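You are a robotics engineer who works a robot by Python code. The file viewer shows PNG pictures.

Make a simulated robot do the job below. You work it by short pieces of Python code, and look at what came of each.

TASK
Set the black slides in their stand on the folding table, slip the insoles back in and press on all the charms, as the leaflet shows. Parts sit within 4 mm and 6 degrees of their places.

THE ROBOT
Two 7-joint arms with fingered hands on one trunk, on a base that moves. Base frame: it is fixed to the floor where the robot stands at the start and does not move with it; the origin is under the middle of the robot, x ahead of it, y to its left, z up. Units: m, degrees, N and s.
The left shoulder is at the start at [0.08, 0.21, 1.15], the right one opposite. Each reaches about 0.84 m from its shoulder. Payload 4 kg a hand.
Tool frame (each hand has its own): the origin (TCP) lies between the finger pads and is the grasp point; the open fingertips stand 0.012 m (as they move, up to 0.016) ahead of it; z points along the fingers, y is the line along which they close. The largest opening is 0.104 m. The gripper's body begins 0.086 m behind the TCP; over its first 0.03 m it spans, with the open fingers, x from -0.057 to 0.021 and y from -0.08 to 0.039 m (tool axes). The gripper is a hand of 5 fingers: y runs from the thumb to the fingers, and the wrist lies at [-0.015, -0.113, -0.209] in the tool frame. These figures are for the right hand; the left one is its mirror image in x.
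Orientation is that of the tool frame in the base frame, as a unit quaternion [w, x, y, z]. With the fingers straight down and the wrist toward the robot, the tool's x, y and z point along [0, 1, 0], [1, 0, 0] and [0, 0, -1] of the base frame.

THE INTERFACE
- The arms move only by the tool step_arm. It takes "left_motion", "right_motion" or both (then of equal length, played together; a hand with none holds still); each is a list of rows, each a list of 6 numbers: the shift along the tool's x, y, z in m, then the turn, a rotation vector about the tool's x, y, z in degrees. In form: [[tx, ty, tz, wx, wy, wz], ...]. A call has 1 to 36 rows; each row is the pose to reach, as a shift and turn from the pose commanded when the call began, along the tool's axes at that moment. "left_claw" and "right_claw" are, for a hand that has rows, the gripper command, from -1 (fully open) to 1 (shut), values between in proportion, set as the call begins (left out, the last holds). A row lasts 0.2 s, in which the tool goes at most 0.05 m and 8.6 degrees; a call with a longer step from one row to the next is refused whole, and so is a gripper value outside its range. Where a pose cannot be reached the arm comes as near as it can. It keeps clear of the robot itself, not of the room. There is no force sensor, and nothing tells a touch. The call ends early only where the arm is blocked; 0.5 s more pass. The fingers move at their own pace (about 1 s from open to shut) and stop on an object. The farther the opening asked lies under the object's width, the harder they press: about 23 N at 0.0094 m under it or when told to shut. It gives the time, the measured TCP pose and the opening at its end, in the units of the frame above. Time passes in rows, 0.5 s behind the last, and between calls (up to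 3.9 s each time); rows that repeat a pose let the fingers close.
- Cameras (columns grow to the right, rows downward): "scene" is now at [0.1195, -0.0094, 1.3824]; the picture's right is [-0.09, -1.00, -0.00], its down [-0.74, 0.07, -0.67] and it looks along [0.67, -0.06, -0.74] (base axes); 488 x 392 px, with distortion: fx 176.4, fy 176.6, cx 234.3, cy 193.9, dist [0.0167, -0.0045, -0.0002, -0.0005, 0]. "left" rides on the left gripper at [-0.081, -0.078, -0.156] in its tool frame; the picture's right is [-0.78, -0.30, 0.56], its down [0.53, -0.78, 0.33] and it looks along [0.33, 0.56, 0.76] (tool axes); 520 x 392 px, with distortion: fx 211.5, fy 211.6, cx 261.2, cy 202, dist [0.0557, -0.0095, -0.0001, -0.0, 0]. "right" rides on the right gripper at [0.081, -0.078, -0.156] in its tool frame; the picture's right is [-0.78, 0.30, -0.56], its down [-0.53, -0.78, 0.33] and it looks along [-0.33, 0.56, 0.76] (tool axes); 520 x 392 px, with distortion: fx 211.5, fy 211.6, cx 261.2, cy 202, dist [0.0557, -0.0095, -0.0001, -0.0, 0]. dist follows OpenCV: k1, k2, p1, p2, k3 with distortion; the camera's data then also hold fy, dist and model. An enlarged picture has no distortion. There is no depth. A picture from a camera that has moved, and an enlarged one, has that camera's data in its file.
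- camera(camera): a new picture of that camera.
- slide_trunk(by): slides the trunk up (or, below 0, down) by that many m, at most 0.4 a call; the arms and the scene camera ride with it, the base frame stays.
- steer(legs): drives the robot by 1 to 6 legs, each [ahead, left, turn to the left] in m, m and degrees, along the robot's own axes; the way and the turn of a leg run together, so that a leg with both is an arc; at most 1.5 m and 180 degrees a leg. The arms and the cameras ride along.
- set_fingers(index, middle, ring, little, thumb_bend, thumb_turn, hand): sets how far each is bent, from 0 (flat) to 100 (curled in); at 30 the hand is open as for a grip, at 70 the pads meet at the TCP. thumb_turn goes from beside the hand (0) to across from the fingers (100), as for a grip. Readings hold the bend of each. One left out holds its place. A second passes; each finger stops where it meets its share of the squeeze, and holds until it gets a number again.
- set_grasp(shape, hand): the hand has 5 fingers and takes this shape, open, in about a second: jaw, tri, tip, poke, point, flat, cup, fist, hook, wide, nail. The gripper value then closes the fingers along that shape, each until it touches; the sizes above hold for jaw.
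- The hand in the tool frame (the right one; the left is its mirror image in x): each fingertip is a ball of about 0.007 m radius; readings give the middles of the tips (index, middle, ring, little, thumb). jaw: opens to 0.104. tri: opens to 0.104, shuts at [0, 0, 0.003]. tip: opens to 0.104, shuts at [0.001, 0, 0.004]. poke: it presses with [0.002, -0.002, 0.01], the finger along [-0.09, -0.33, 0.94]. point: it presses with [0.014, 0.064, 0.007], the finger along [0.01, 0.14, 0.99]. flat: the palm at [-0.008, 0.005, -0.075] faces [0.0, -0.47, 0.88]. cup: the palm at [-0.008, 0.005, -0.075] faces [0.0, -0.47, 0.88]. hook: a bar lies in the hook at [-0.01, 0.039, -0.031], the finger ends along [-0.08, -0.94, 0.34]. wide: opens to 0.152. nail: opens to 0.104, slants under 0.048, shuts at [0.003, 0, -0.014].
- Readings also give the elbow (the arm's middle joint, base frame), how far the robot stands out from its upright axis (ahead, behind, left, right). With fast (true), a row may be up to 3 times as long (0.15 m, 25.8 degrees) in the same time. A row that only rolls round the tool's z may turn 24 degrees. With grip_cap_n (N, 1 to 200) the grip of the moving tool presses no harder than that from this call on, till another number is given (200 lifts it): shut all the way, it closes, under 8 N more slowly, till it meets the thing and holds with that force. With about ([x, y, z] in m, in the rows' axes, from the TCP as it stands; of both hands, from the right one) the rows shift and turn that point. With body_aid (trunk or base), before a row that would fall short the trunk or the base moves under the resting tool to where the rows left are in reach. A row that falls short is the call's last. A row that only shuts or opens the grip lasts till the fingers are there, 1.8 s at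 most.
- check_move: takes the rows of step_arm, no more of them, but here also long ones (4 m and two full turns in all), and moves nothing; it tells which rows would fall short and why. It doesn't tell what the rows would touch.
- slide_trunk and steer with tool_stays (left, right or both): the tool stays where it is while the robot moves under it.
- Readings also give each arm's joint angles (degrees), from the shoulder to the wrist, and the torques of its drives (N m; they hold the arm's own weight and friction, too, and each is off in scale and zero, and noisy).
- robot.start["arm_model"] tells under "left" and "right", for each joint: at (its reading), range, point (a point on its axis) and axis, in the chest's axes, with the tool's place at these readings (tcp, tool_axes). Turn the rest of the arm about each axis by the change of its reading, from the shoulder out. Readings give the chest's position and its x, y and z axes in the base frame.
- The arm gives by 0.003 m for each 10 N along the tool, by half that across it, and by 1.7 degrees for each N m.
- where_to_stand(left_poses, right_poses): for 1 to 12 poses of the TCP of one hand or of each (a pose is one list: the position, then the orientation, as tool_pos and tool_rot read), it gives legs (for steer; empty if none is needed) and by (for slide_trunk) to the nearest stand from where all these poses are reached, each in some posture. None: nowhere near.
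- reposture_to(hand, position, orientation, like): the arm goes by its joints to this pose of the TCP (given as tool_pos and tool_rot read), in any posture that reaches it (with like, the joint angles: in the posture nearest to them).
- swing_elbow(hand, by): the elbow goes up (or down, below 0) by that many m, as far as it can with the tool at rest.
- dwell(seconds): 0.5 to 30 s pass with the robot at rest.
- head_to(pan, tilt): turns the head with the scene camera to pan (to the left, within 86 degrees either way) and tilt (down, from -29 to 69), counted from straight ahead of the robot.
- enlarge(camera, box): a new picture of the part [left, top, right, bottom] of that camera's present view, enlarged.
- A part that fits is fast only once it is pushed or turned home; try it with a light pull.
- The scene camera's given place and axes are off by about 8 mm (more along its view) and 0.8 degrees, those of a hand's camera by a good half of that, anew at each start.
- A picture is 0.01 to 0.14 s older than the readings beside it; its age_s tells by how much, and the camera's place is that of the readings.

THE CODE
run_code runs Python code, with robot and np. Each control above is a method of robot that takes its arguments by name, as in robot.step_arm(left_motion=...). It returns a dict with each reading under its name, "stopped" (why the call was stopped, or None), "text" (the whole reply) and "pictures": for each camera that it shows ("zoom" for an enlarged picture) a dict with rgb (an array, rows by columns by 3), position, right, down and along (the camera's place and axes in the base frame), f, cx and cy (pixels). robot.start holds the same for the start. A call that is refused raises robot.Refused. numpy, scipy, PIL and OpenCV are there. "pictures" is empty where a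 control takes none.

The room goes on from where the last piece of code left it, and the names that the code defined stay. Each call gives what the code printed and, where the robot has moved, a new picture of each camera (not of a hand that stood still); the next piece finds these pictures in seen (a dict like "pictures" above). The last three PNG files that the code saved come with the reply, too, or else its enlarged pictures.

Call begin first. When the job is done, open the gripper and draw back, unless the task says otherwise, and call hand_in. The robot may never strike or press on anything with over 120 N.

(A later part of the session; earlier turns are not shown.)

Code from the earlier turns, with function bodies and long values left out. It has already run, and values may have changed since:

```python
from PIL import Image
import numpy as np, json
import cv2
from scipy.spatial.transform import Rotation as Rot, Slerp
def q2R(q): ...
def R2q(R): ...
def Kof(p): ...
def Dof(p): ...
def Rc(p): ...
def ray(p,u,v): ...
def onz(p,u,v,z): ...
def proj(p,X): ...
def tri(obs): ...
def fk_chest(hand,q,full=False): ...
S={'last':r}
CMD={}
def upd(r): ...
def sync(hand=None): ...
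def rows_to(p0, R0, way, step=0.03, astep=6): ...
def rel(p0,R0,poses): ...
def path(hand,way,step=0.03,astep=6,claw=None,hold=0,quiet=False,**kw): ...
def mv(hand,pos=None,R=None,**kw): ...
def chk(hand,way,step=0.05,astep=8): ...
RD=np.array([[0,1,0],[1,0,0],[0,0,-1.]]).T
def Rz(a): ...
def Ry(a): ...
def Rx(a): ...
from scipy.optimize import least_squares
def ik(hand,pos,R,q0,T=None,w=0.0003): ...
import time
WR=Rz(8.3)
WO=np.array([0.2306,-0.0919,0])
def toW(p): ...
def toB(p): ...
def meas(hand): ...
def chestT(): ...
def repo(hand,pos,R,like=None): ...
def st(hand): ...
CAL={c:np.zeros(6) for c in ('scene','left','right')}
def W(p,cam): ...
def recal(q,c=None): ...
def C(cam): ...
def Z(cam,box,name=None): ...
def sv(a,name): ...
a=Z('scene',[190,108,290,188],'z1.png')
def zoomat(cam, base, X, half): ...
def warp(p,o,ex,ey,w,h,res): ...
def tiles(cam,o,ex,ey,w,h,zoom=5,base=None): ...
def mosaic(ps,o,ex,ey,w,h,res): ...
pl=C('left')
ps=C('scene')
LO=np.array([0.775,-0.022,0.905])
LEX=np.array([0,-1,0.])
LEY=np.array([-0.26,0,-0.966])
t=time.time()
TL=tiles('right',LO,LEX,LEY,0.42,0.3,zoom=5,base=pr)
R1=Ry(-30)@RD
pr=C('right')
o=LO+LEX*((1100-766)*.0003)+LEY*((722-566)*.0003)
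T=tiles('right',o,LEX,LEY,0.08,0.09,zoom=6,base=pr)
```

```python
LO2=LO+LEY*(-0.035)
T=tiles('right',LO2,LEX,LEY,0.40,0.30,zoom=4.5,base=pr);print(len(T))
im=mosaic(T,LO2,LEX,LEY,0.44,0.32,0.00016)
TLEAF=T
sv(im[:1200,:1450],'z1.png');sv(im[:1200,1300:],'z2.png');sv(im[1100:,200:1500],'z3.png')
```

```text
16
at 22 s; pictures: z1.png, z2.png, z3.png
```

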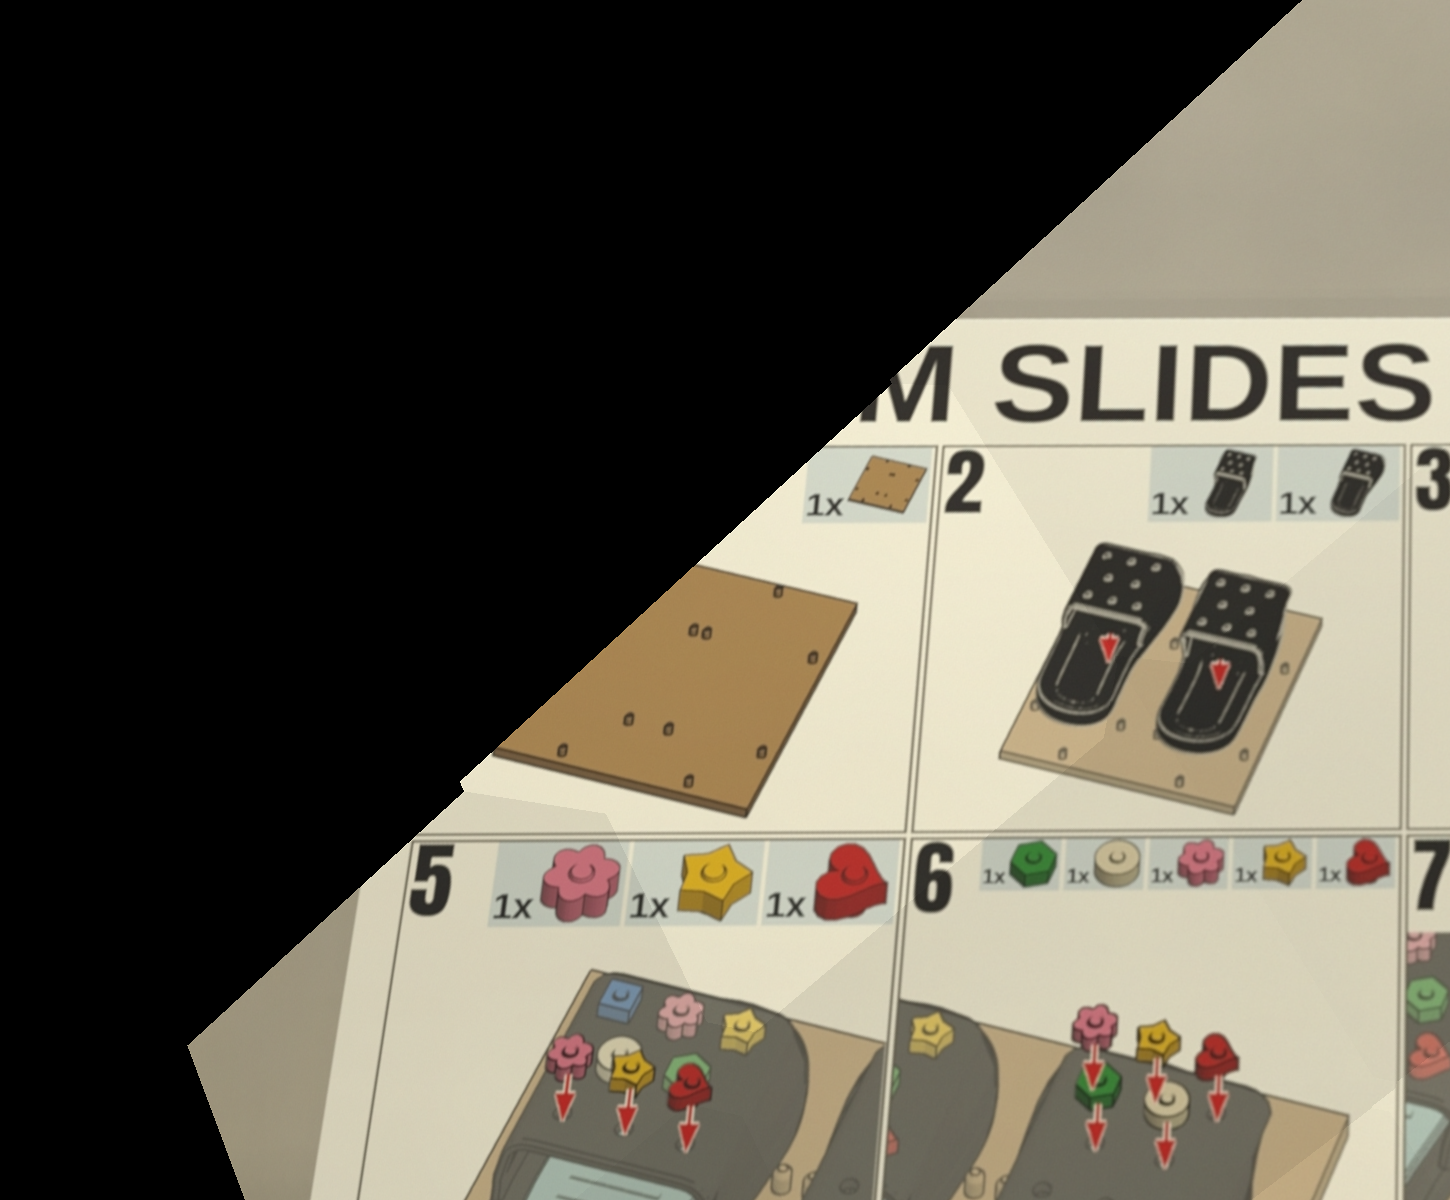

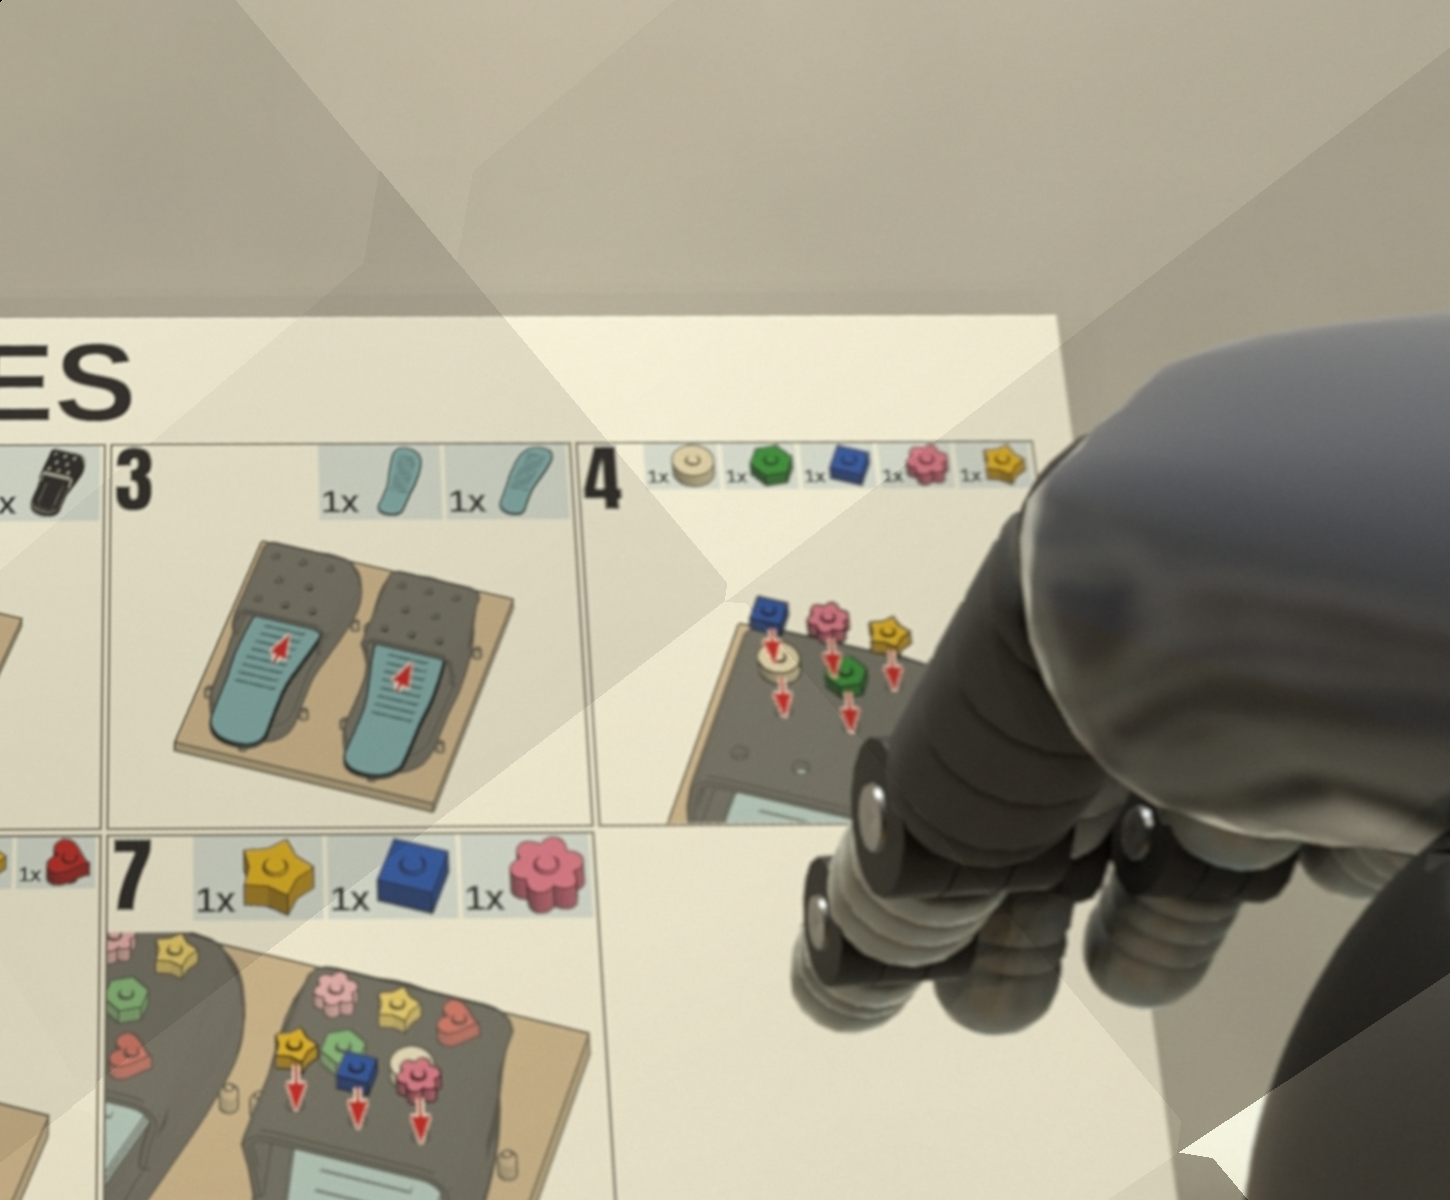

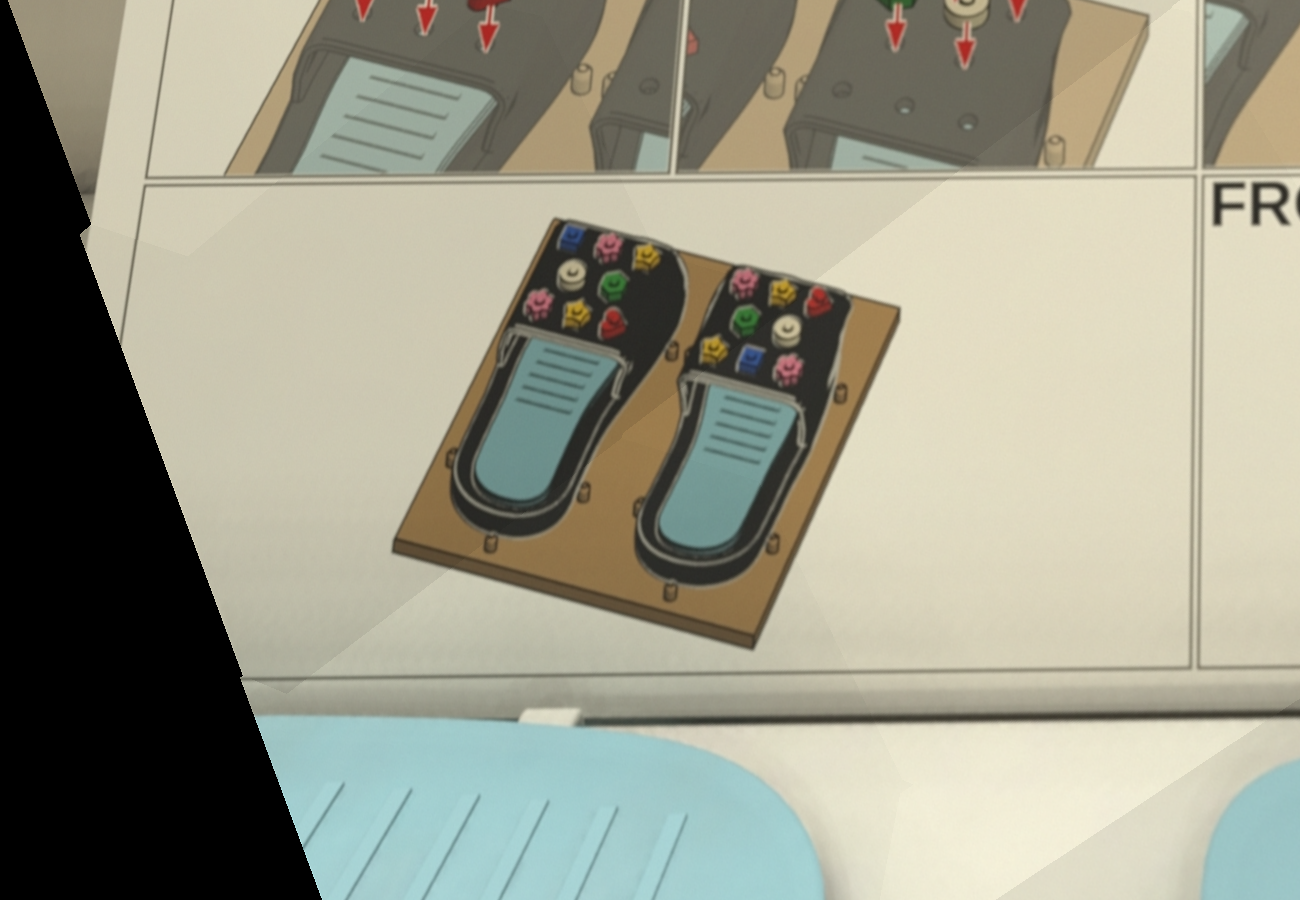

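```python
mv('right',[0.5,-0.12,1.03],RD)
pr=C('right');pl=C('left');ps=C('scene')
EX=np.array([0,-1.,0]);EY=np.array([-1.,0,0])
def top(ps,c,w,h,res,grid=None,name=None):
    im=mosaic(ps,np.array(c,float),EX,EY,w,h,res)
    if grid:
        im=im.copy()
        for x in np.arange(np.ceil((c[0]-h/2)/grid),(c[0]+h/2)/grid)*grid:
            v=int(round((c[0]+h/2-x)/res-.5));cv2.line(im,(0,v),(14,v),(255,0,0),1);cv2.putText(im,'%.3f'%x,(16,v+4),0,0.4,(255,0,0),1)
            for y in np.arange(np.ceil((c[1]-w/2)/grid),(c[1]+w/2)/grid)*grid:
                u=int(round((c[1]+w/2-y)/res-.5));cv2.drawMarker(im,(u,v),(255,0,0),cv2.MARKER_CROSS,5,1)
        for y in np.arange(np.ceil((c[1]-w/2)/grid),(c[1]+w/2)/grid)*grid:
            u=int(round((c[1]+w/2-y)/res-.5));cv2.putText(im,'%.3f'%y,(u-20,12),0,0.4,(255,0,0),1)
    if name: sv(im,name)
    return im
T=tiles('right',[0.53,-0.02,0.8],EX,EY,0.6,0.48,zoom=2.5,base=pr)
top(T,[0.53,-0.02,0.8],0.62,0.5,0.0005,0.05,'z1.png')
T=tiles('left',[0.53,-0.02,0.8],EX,EY,0.6,0.48,zoom=2.5,base=pl)
top(T,[0.53,-0.02,0.8],0.62,0.5,0.0005,0.05,'z2.png')
```

```text
right t 24.0 pos [ 0.4989 -0.1198  1.0298] err mm [-1.1  0.2 -0.2] rot err [ 0.1 -0.1 -0. ] open 0.1037 q [7.3, 32.2, -25.5, 110.0, 2.0, -103.5, 20.2] elbow [ 0.22 -0.23  1.  ] stopped None
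at 24 s; pictures: scene, right, z1.png, z2.png
```

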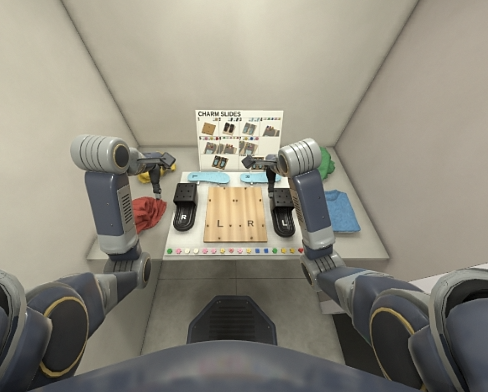

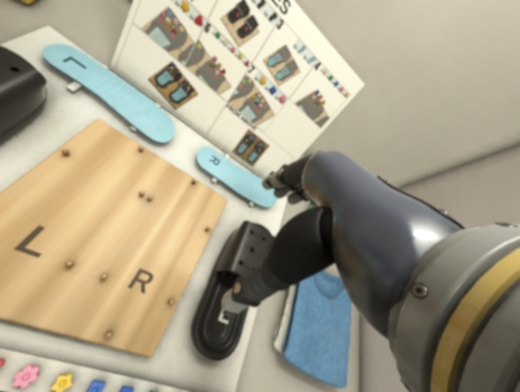

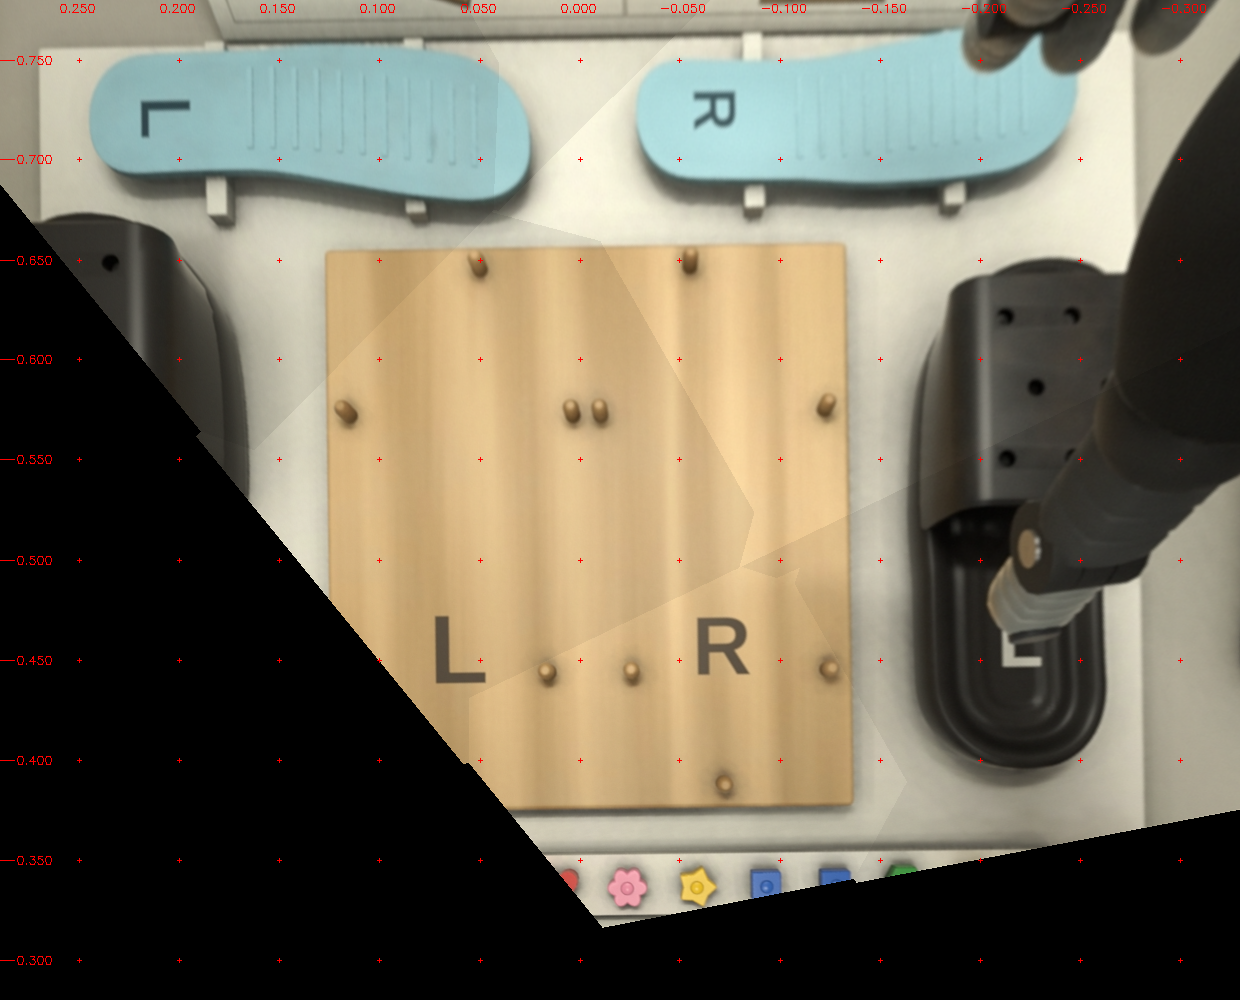

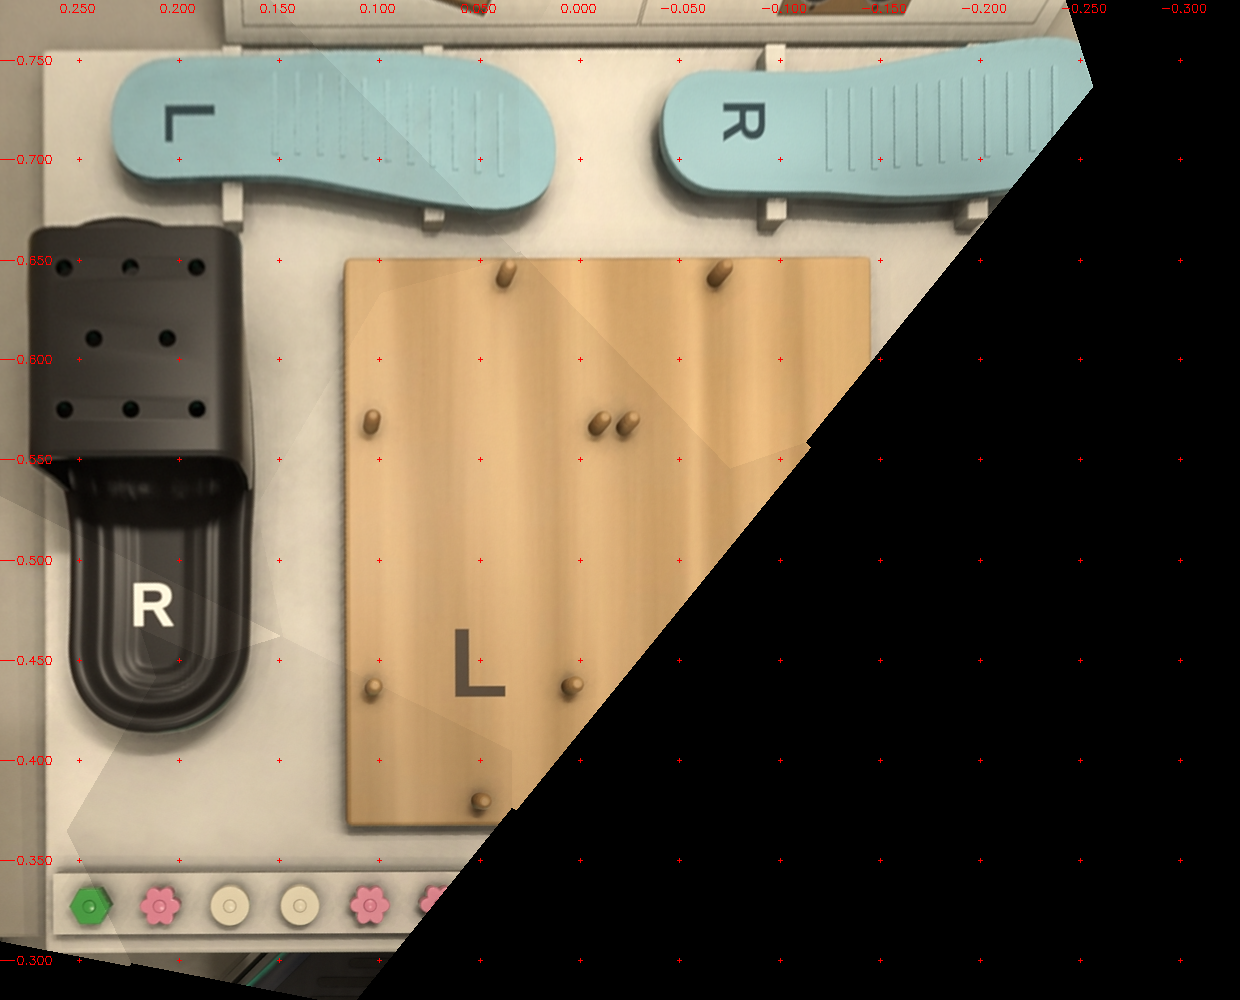

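```python
FE={'bL':([0.447,0.060,0.805],-1,0.034),'bR':([0.452,-0.076,0.805],-1,0.03),'iL':([0.71,0.2,0.812],-1,0.026),'iR':([0.712,-0.07,0.812],-1,0.023),'sR':([0.476,0.212,0.81],1,0.022),'sL':([0.455,-0.222,0.81],1,0.022)}
def letter(cam,base,key):
    X,sg,sz=FE[key];X=np.array(X);H,Wd=base['rgb'].shape[:2]
    if (X-base['position'])@base['along']<0.05: return None
    u,v=proj(base,X)[0]
    if not(12<u<Wd-12 and 12<v<H-12): return None
    d=np.linalg.norm(X-base['position']);half=np.clip(0.05/d*base['f'],H/12,H/3)
    p=zoomat(cam,base,X,half);res=0.0002;w=0.075
    im,m,_,_=warp(p,X,EX,EY,w,w,res);g=cv2.GaussianBlur(cv2.cvtColor(im,cv2.COLOR_RGB2GRAY).astype(np.float32),(0,0),1)
    bg=cv2.morphologyEx(g,cv2.MORPH_CLOSE if sg<0 else cv2.MORPH_OPEN,cv2.getStructuringElement(cv2.MORPH_ELLIPSE,(61,61)))
    dd=sg*(g-bg)*m;n,lab,stt,cen=cv2.connectedComponentsWithStats((dd>0.5*np.percentile(dd,98.5)).astype(np.uint8))
    best=None
    for i in range(1,n):
        L=max(stt[i,2],stt[i,3])*res;l=min(stt[i,2],stt[i,3])*res
        k=cv2.dilate((lab==i).astype(np.uint8),np.ones((9,9)))>0
        if abs(L/sz-1)<0.15 and 0.6<l/L<1.05 and m[k].all() and stt[i,0]>2 and stt[i,1]>2 and stt[i,0]+stt[i,2]<373 and stt[i,1]+stt[i,3]<373:
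            best=i
    if best is None: return None
    c=cen[best];P=X+EX*((c[0]+.5)*res-w/2)+EY*((c[1]+.5)*res-w/2)
    uv=proj(p,P)[0];q={k:v for k,v in p.items() if k!='rgb'}
    th=im.copy();cv2.drawMarker(th,(int(c[0]),int(c[1])),(255,0,0),0,20,2)
    return dict(key=key,p=q,uv=uv,P=P,area=stt[best,4]*res*res*1e6,th=cv2.resize(th,(120,120),interpolation=cv2.INTER_AREA))
OBS=[];NV=[0]
def collect(cam):
    base=C(cam);NV[0]+=1;out=[]
    for k in FE:
        o=letter(cam,base,k)
        if o: o['view']=NV[0];OBS.append(o);out.append((k,np.round(o['P'][:2],4).tolist(),round(o['area'])))
    print(cam,NV[0],out)
def sheet(ims,n,name):
    ims=list(ims)+[np.zeros_like(ims[0])]*((-len(ims))%n)
    sv(np.vstack([np.hstack(ims[i:i+n]) for i in range(0,len(ims),n)]),name)
collect('right');collect('left');collect('scene')
def RT(yaw,tilt=0,roll=0): return Rz(yaw)@Ry(-tilt)@Rx(roll)@RD
PV=[([0.42,-0.16,1.0],RT(0)),([0.45,-0.15,0.93],RT(20)),([0.48,-0.12,1.0],RT(50,10)),([0.55,-0.03,0.98],RT(75,10)),([0.6,-0.1,0.95],RT(25,15)),([0.5,-0.1,1.0],RT(0,20,20)),([0.42,-0.15,0.97],RT(-25,10)),([0.42,-0.2,0.95],RT(0,15,-20))]
for pos,R in PV:
    r=mv('right',pos,R,hold=2)
    if r['stopped']: break
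    collect('right')
sheet([o['th'] for o in OBS],10,'z1.png')
```

```text
right 1 [('bL', [0.4507, 0.0636], 320), ('bR', [0.4575, -0.0699], 410), ('iL', [0.7149, 0.2024], 161), ('iR', [0.7163, -0.0675], 204)]
left 2 [('bL', [0.4436, 0.0562], 325), ('iL', [0.7122, 0.1965], 165), ('iR', [0.7103, -0.0764], 213), ('sR', [0.4761, 0.2125], 239)]
scene 3 [('bL', [0.4325, 0.0677], 313), ('bR', [0.4378, -0.0648], 405), ('iL', [0.6917, 0.2039], 164), ('iR', [0.6887, -0.0635], 210), ('sR', [0.4644, 0.2213], 237), ('sL', [0.4343, -0.2051], 180)]
right t 25.5 pos [ 0.4201 -0.1591  1.0015] err mm [0.1 0.9 1.5] rot err [ 0.1  0.1 -0. ] open 0.1037 q [15.2, 13.4, -25.4, 126.8, -1.2, -102.3, 11.0] elbow [ 0.13 -0.23  0.97] stopped None
right 4 [('bL', [0.4503, 0.0651], 319), ('bR', [0.4576, -0.0683], 410), ('iR', [0.7151, -0.0656], 202), ('sL', [0.456, -0.2108], 189)]
right t 26.8 pos [ 0.449  -0.1503  0.9296] err mm [-1.  -0.3 -0.4] rot err [-0.2 -0.3 -0.1] open 0.1037 q [20.2, 7.6, -23.1, 113.8, 12.5, -84.4, -13.3] elbow [ 0.1  -0.22  0.97] stopped None
right 5 [('bL', [0.4491, 0.0644], 319), ('bR', [0.4562, -0.0691], 412), ('iL', [0.7113, 0.2021], 156), ('iR', [0.7129, -0.0671], 199)]
right t 28.4 pos [ 0.4799 -0.1185  1.0014] err mm [-0.1  1.5  1.4] rot err [ 0.2 -0.2 -0. ] open 0.1037 q [22.5, 23.2, -19.5, 106.8, 43.0, -92.2, -35.9] elbow [ 0.17 -0.25  0.99] stopped None
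right 6 [('bL', [0.4437, 0.0657], 312), ('bR', [0.451, -0.0672], 407), ('iL', [0.7063, 0.2036], 151), ('iR', [0.7076, -0.0641], 169), ('sR', [0.4739, 0.2201], 252), ('sL', [0.4493, -0.2092], 187)]
right t 30.3 pos [ 0.5499 -0.0276  0.9802] err mm [-0.1  2.4  0.2] rot err [ 0.3 -0.1 -0.1] open 0.1037 q [11.0, 42.2, -24.6, 74.1, 57.3, -85.6, -53.4] elbow [ 0.26 -0.25  1.04] stopped None
right 7 [('bL', [0.4424, 0.068], 317), ('bR', [0.4494, -0.0656], 411), ('iR', [0.7083, -0.0638], 210), ('sR', [0.4729, 0.2232], 253)]
right t 32.6 pos [ 0.5989 -0.0996  0.9486] err mm [-1.1  0.4 -1.4] rot err [-0.1 -0.1  0.1] open 0.1037 q [11.3, 25.8, -20.3, 88.4, 22.0, -61.8, -15.0] elbow [ 0.19 -0.24  0.99] stopped None
right 8 [('iL', [0.7143, 0.2053], 159), ('iR', [0.7158, -0.0649], 205)]
right t 34.3 pos [ 0.4995 -0.0987  1.0006] err mm [-0.5  1.3  0.6] rot err [-0.2 -0.1  0.1] open 0.1037 q [10.6, 4.1, -16.4, 117.7, 13.0, -62.3, 10.2] elbow [ 0.08 -0.21  0.97] stopped None
right 9 [('bL', [0.4528, 0.0651], 325), ('bR', [0.4598, -0.0696], 420), ('iL', [0.7196, 0.2054], 159), ('iR', [0.7211, -0.0676], 207)]
right t 36.2 pos [ 0.4194 -0.1492  0.9709] err mm [-0.6  0.8  0.9] rot err [ 0.4  0.  -0.2] open 0.1037 q [-1.9, 2.1, -27.0, 123.4, -35.4, -92.8, 42.1] elbow [ 0.07 -0.22  0.97] stopped None
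right 10 [('bR', [0.4599, -0.0719], 414), ('iR', [0.7171, -0.0692], 207), ('sL', [0.4577, -0.2147], 192)]
right t 37.8 pos [ 0.4205 -0.1979  0.9508] err mm [0.5 2.1 0.8] rot err [-0.2  0.1  0. ] open 0.1037 q [1.4, -12.3, -18.9, 124.8, -35.1, -66.7, 11.1] elbow [-0.   -0.21  0.98] stopped None
right 11 [('bR', [0.4561, -0.0705], 403), ('iR', [0.7071, -0.0685], 195), ('sL', [0.4541, -0.2117], 186)]
at 38 s; pictures: scene, right, z1.png
```

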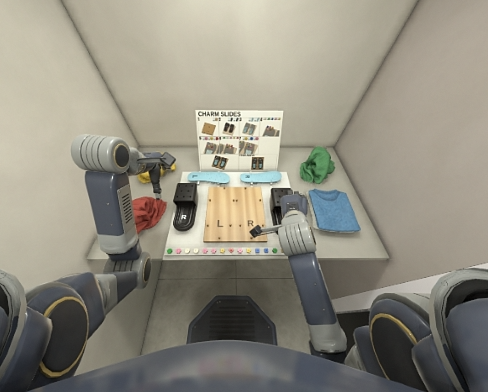

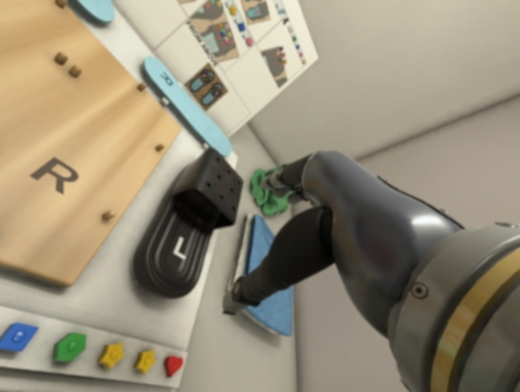

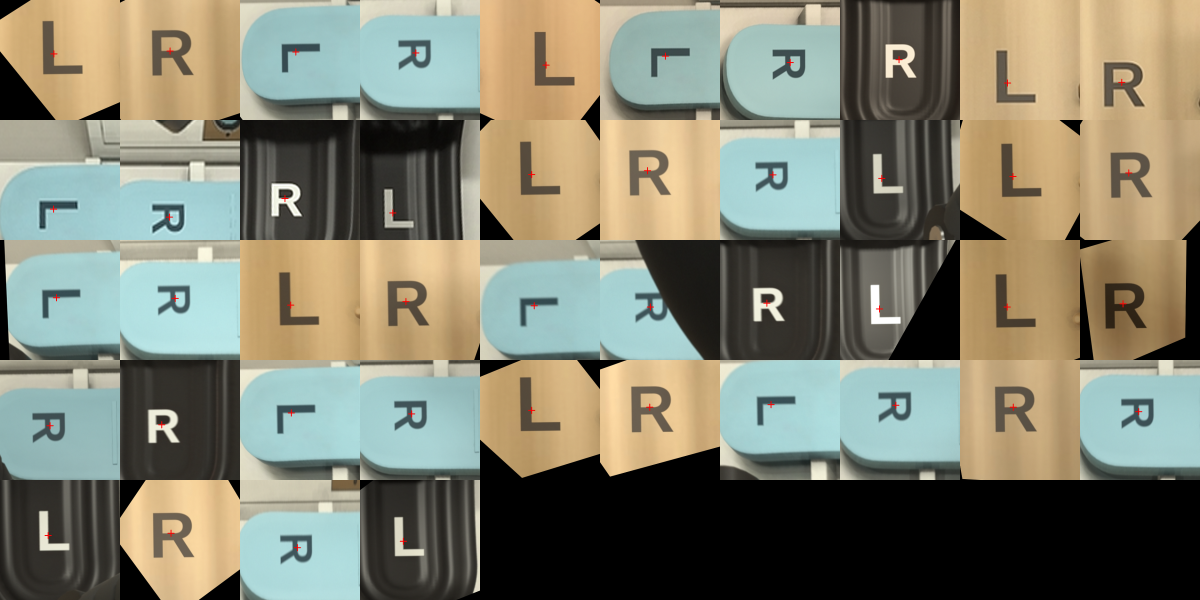

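```python
mv('right',[0.45,-0.27,1.02],RT(0),hold=1);collect('right')
for pos,(a,b,c) in [([0.42,0.16,1.0],(0,0,0)),([0.45,0.15,0.93],(-20,0,0)),([0.48,0.12,1.0],(-50,10,0)),([0.55,0.03,0.98],(-75,10,0)),([0.6,0.1,0.95],(-25,15,0)),([0.5,0.1,1.0],(0,20,-20)),([0.44,0.15,0.97],(25,10,0)),([0.46,0.2,0.95],(0,15,20)),([0.45,0.27,1.02],(0,0,0))]:
    r=mv('left',pos,RT(a,b,c),hold=2)
    if r['stopped']: break
    collect('left')
def bundle(OBS,prior=True):
    keys=sorted({o['key'] for o in OBS});cams=['right','left','scene'];views=sorted({o['view'] for o in OBS})
    X0=np.array([FE[k][0] for k in keys]).ravel()
    def f(x):
        cal=x[:18].reshape(3,6);X=x[18:18+len(X0)].reshape(-1,3);vw=x[18+len(X0):].reshape(-1,6);out=[]
        for o in OBS:
            q=recal(o['p'],cal[cams.index(o['p']['cam'])]+vw[views.index(o['view'])])
            Xc=(X[keys.index(o['key'])]-q['position'])@np.array([q['right'],q['down'],q['along']]).T
            out+=list((Xc[:2]/Xc[2]-(o['uv']-[q['cx'],q['cy']])/q['f'])/0.0006)
        return np.r_[out,(cal/[.005,.005,.005,.01,.01,.01]).ravel(),(vw/[.0004,.0004,.0004,.0012,.0012,.0012]).ravel()]
    s=least_squares(f,np.r_[np.zeros(18),X0,np.zeros(6*len(views))],loss='soft_l1',x_scale=0.001)
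    x=s.x;cov=np.linalg.inv(s.jac.T@s.jac);sd=np.sqrt(np.diag(cov))
    for i,c in enumerate(cams): print(c,x[6*i:6*i+3]*1000,np.degrees(x[6*i+3:6*i+6]),'sd',sd[6*i:6*i+3]*1000,np.degrees(sd[6*i+3:6*i+6]))
    X=x[18:18+len(X0)].reshape(-1,3)
    for i,k in enumerate(keys): print(k,X[i],sd[18+3*i:21+3*i]*1000)
    rr=s.fun[:2*len(OBS)].reshape(-1,2);print('rms',np.sqrt((rr**2).mean()),[(o['view'],o['key'],np.round(e,1).tolist()) for o,e in zip(OBS,rr) if np.abs(e).max()>2])
    vw=x[18+len(X0):].reshape(-1,6);print('view rms',vw[:,:3].std()*1000,np.degrees(vw[:,3:].std()))
    return dict(zip(cams,x[:18].reshape(3,6))),dict(zip(keys,X))
OBS=[o for o in OBS if not(o['view']==6 and o['key']=='iR')]
cal,XF=bundle(OBS)
```

```text
right t 39.4 pos [ 0.4496 -0.2704  1.0205] err mm [-0.4 -0.4  0.5] rot err [ 0.1  0.1 -0. ] open 0.1037 q [17.9, 22.1, -0.7, 119.4, 10.9, -105.4, -10.8] elbow [ 0.17 -0.23  0.98] stopped None
right 12 [('bR', [0.4574, -0.0695], 411), ('iR', [0.7156, -0.0683], 204), ('sL', [0.4554, -0.2118], 187)]
left t 41.1 pos [0.4198 0.1607 1.0007] err mm [-0.2  0.7  0.7] rot err [0.  0.2 0.1] open 0.1037 q [13.4, 13.7, -25.0, 126.3, -1.9, -102.5, 11.8] elbow [0.13 0.23 0.97] stopped None
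left 13 [('bL', [0.447, 0.0566], 328), ('bR', [0.4528, -0.0787], 424), ('iL', [0.7157, 0.1968], 165), ('iR', [0.7143, -0.0772], 217), ('sR', [0.4794, 0.2136], 247)]
left t 42.4 pos [0.4489 0.1485 0.9293] err mm [-1.1 -1.5 -0.7] rot err [-0.3  0.1  0.3] open 0.1037 q [18.7, 8.3, -22.3, 113.2, 12.7, -84.8, -12.4] elbow [0.1  0.23 0.97] stopped None
left 14 [('bL', [0.4455, 0.0557], 329), ('bR', [0.4516, -0.0796], 424), ('iR', [0.7118, -0.0766], 214), ('sR', [0.4787, 0.2094], 162)]
left t 44.2 pos [0.4814 0.1202 1.0007] err mm [1.4 0.2 0.7] rot err [ 0.1 -0.1  0.2] open 0.1037 q [21.2, 23.4, -19.1, 106.7, 42.1, -92.1, -35.4] elbow [0.17 0.26 0.99] stopped None
left 15 [('bL', [0.4444, 0.0573], 326), ('bR', [0.4501, -0.0777], 417), ('iR', [0.7112, -0.0754], 212), ('sR', [0.4767, 0.2139], 242), ('sL', [0.4468, -0.2214], 195)]
left t 46.0 pos [0.5495 0.0284 0.9825] err mm [-0.5 -1.6  2.5] rot err [-0.2  0.2  0.2] open 0.1037 q [9.0, 42.1, -22.2, 73.8, 55.9, -86.2, -53.5] elbow [0.26 0.25 1.04] stopped None
left 16 [('bL', [0.4423, 0.0594], 328), ('bR', [0.4484, -0.0755], 421), ('iR', [0.7098, -0.073], 214), ('sL', [0.4451, -0.2194], 193)]
left t 48.4 pos [0.6021 0.0989 0.9518] err mm [ 2.1 -1.1  1.8] rot err [-0.2 -0.1  0. ] open 0.1037 q [8.6, 25.9, -17.9, 88.1, 21.1, -61.7, -14.8] elbow [0.19 0.24 0.99] stopped None
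left 17 [('iR', [0.7112, -0.0743], 213)]
left t 50.2 pos [0.5002 0.1002 1.0013] err mm [0.2 0.2 1.3] rot err [-0.1  0.1 -0. ] open 0.1037 q [7.4, 4.6, -14.1, 117.3, 12.2, -62.6, 11.1] elbow [0.09 0.22 0.97] stopped None
left 18 [('bL', [0.4441, 0.0578], 334), ('bR', [0.4497, -0.0777], 428), ('iR', [0.7117, -0.0767], 215), ('sR', [0.4771, 0.2151], 242)]
left t 52.0 pos [0.4405 0.1484 0.9702] err mm [ 0.5 -1.6  0.2] rot err [-0.4  0.   0.1] open 0.1037 q [-4.9, 6.4, -23.4, 119.4, -33.6, -92.7, 42.3] elbow [0.09 0.22 0.97] stopped None
left 19 [('bL', [0.4463, 0.0576], 329), ('iL', [0.7146, 0.1967], 164), ('iR', [0.713, -0.0765], 217), ('sR', [0.4789, 0.2148], 251)]
left t 53.7 pos [0.4603 0.199  0.9517] err mm [ 0.3 -1.   1.7] rot err [-0.  -0.2  0.1] open 0.1037 q [1.2, -3.0, -18.6, 118.2, -32.6, -69.0, 11.5] elbow [0.04 0.21 0.97] stopped None
left 20 [('iL', [0.7113, 0.1961], 162), ('sR', [0.4779, 0.2142], 247)]
left t 55.5 pos [0.4504 0.2693 1.0203] err mm [ 0.4 -0.7  0.3] rot err [-0.3 -0.2  0.1] open 0.1037 q [19.7, 21.8, -4.3, 119.5, 11.2, -104.6, -8.6] elbow [0.17 0.25 0.98] stopped None
left 21 [('bL', [0.4457, 0.0556], 326), ('iL', [0.7139, 0.1969], 166), ('iR', [0.7126, -0.0762], 213), ('sR', [0.478, 0.2122], 240)]
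right [ 3.4212  6.5536 -3.9921] [-0.1742  0.0514  0.2869] sd [0.6611 0.6623 0.6657] [0.0922 0.0864 0.0851]
left [-0.2682  2.2247  2.4141] [-0.0773 -0.1671 -0.1899] sd [0.652  0.6508 0.6395] [0.0959 0.0808 0.0883]
scene [ 3.5311  2.8029 -5.0537] [ 1.1946  0.3176 -0.368 ] sd [2.929  2.6412 1.6011] [0.1957 0.2115 0.1384]
bL [0.4453 0.0598 0.8062] [0.3496 0.3523 1.0849]
bR [ 0.4517 -0.0741  0.8057] [0.3857 0.39   1.0928]
iL [0.7145 0.2008 0.8094] [0.8662 0.7479 1.2252]
iR [ 0.7146 -0.0732  0.8088] [0.7877 0.6421 1.1694]
sL [ 0.449  -0.217   0.8106] [0.5454 0.6089 1.15  ]
sR [0.4766 0.2149 0.8115] [0.4956 0.5753 1.137 ]
rms 1.34180900071777 [(14, 'sR', [-6.1, 15.2])]
view rms 0.3857950528020522 0.04831331689813506
at 55 s; pictures: scene, right, left, 209_zoom.png, 210_zoom.png, 211_zoom.png
```

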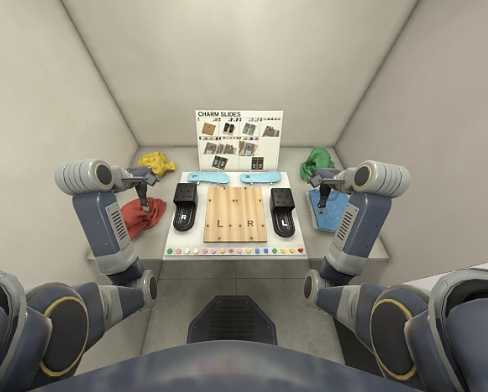

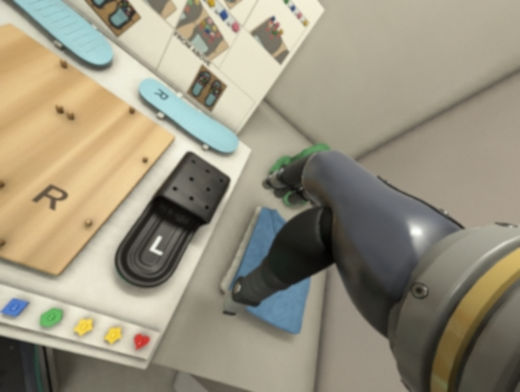

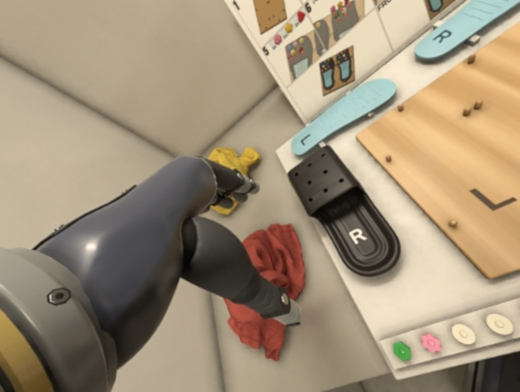

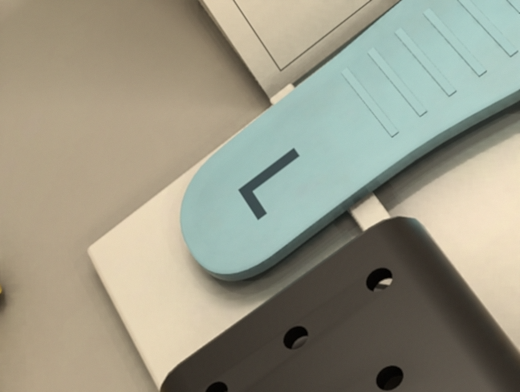

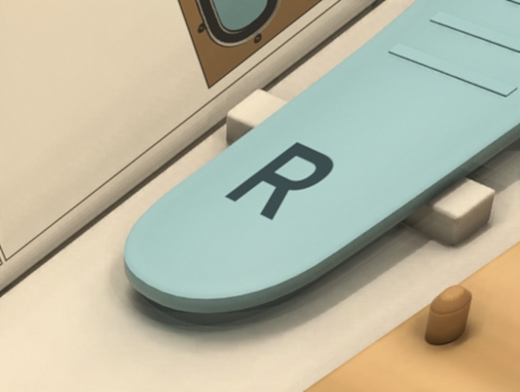

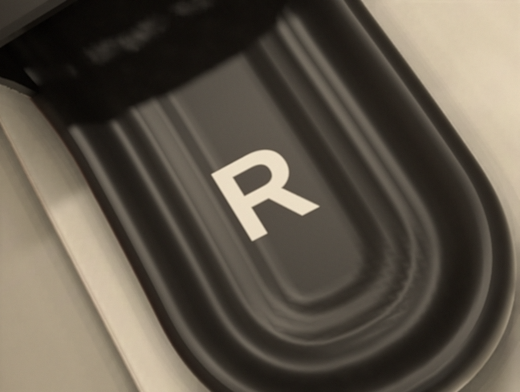

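```python
OBS=[o for o in OBS if not(o['view']==14 and o['key']=='sR')]
cal,XF=bundle(OBS)
CAL.update(cal)
for k in XF: FE[k]=(XF[k].tolist(),)+FE[k][1:]
ps=C('scene')
TS=tiles('scene',[0.53,-0.01,0.8],EX,EY,0.58,0.48,zoom=6,base=ps);print(len(TS))
top(TS,[0.53,-0.01,0.806],0.60,0.48,0.0004,0.05,'z1.png')
mv('right',[0.40,-0.17,0.95],RT(20),hold=2)
pr=C('right')
TR=tiles('right',[0.33,-0.12,0.81],EX,EY,0.32,0.05,zoom=5,base=pr);print(len(TR))
top(TR,[0.335,-0.12,0.812],0.32,0.07,0.0002,0.02,'z2.png')
mv('left',[0.40,0.16,0.95],RT(-20),hold=2)
pl=C('left')
TLf=tiles('left',[0.33,0.12,0.81],EX,EY,0.32,0.05,zoom=5,base=pl);print(len(TLf))
top(TLf,[0.335,0.12,0.812],0.32,0.07,0.0002,0.02,'z3.png')
```

```text
right [ 3.4484  6.5461 -4.02  ] [-0.1703  0.0504  0.2997] sd [0.6607 0.6557 0.664 ] [0.0916 0.0865 0.0848]
left [-0.1999  2.3072  2.5018] [-0.0416 -0.1669 -0.1875] sd [0.6403 0.6354 0.6296] [0.0944 0.0795 0.088 ]
scene [ 3.5232  2.6574 -4.8859] [ 1.1891  0.3203 -0.3544] sd [2.9358 2.6222 1.5896] [0.1948 0.212  0.138 ]
bL [0.4453 0.0598 0.8064] [0.3458 0.3513 1.0649]
bR [ 0.4517 -0.0741  0.8059] [0.3841 0.3877 1.0705]
iL [0.7144 0.2006 0.8097] [0.8576 0.7372 1.2084]
iR [ 0.7143 -0.0732  0.8091] [0.7765 0.6402 1.1558]
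sL [ 0.449  -0.2169  0.8108] [0.5472 0.603  1.138 ]
sR [0.4766 0.2148 0.8118] [0.4906 0.5704 1.111 ]
rms 0.3165873432888957 []
view rms 0.36274510136942256 0.04521911221637743
7
right t 57.3 pos [ 0.4003 -0.1696  0.9499] err mm [ 0.3  0.4 -0.1] rot err [0.1 0.2 0.1] open 0.1037 q [11.2, 0.9, -7.0, 124.7, 14.5, -91.0, -19.4] elbow [ 0.06 -0.21  0.97] stopped None
11
left t 58.7 pos [0.3983 0.1593 0.949 ] err mm [-1.7 -0.7 -1. ] rot err [0.2 0.1 0.3] open 0.1037 q [11.7, 1.0, -12.1, 124.6, 11.7, -90.2, -15.7] elbow [0.07 0.21 0.97] stopped None
10
at 59 s; pictures: scene, right, left, z1.png, z2.png, z3.png
```

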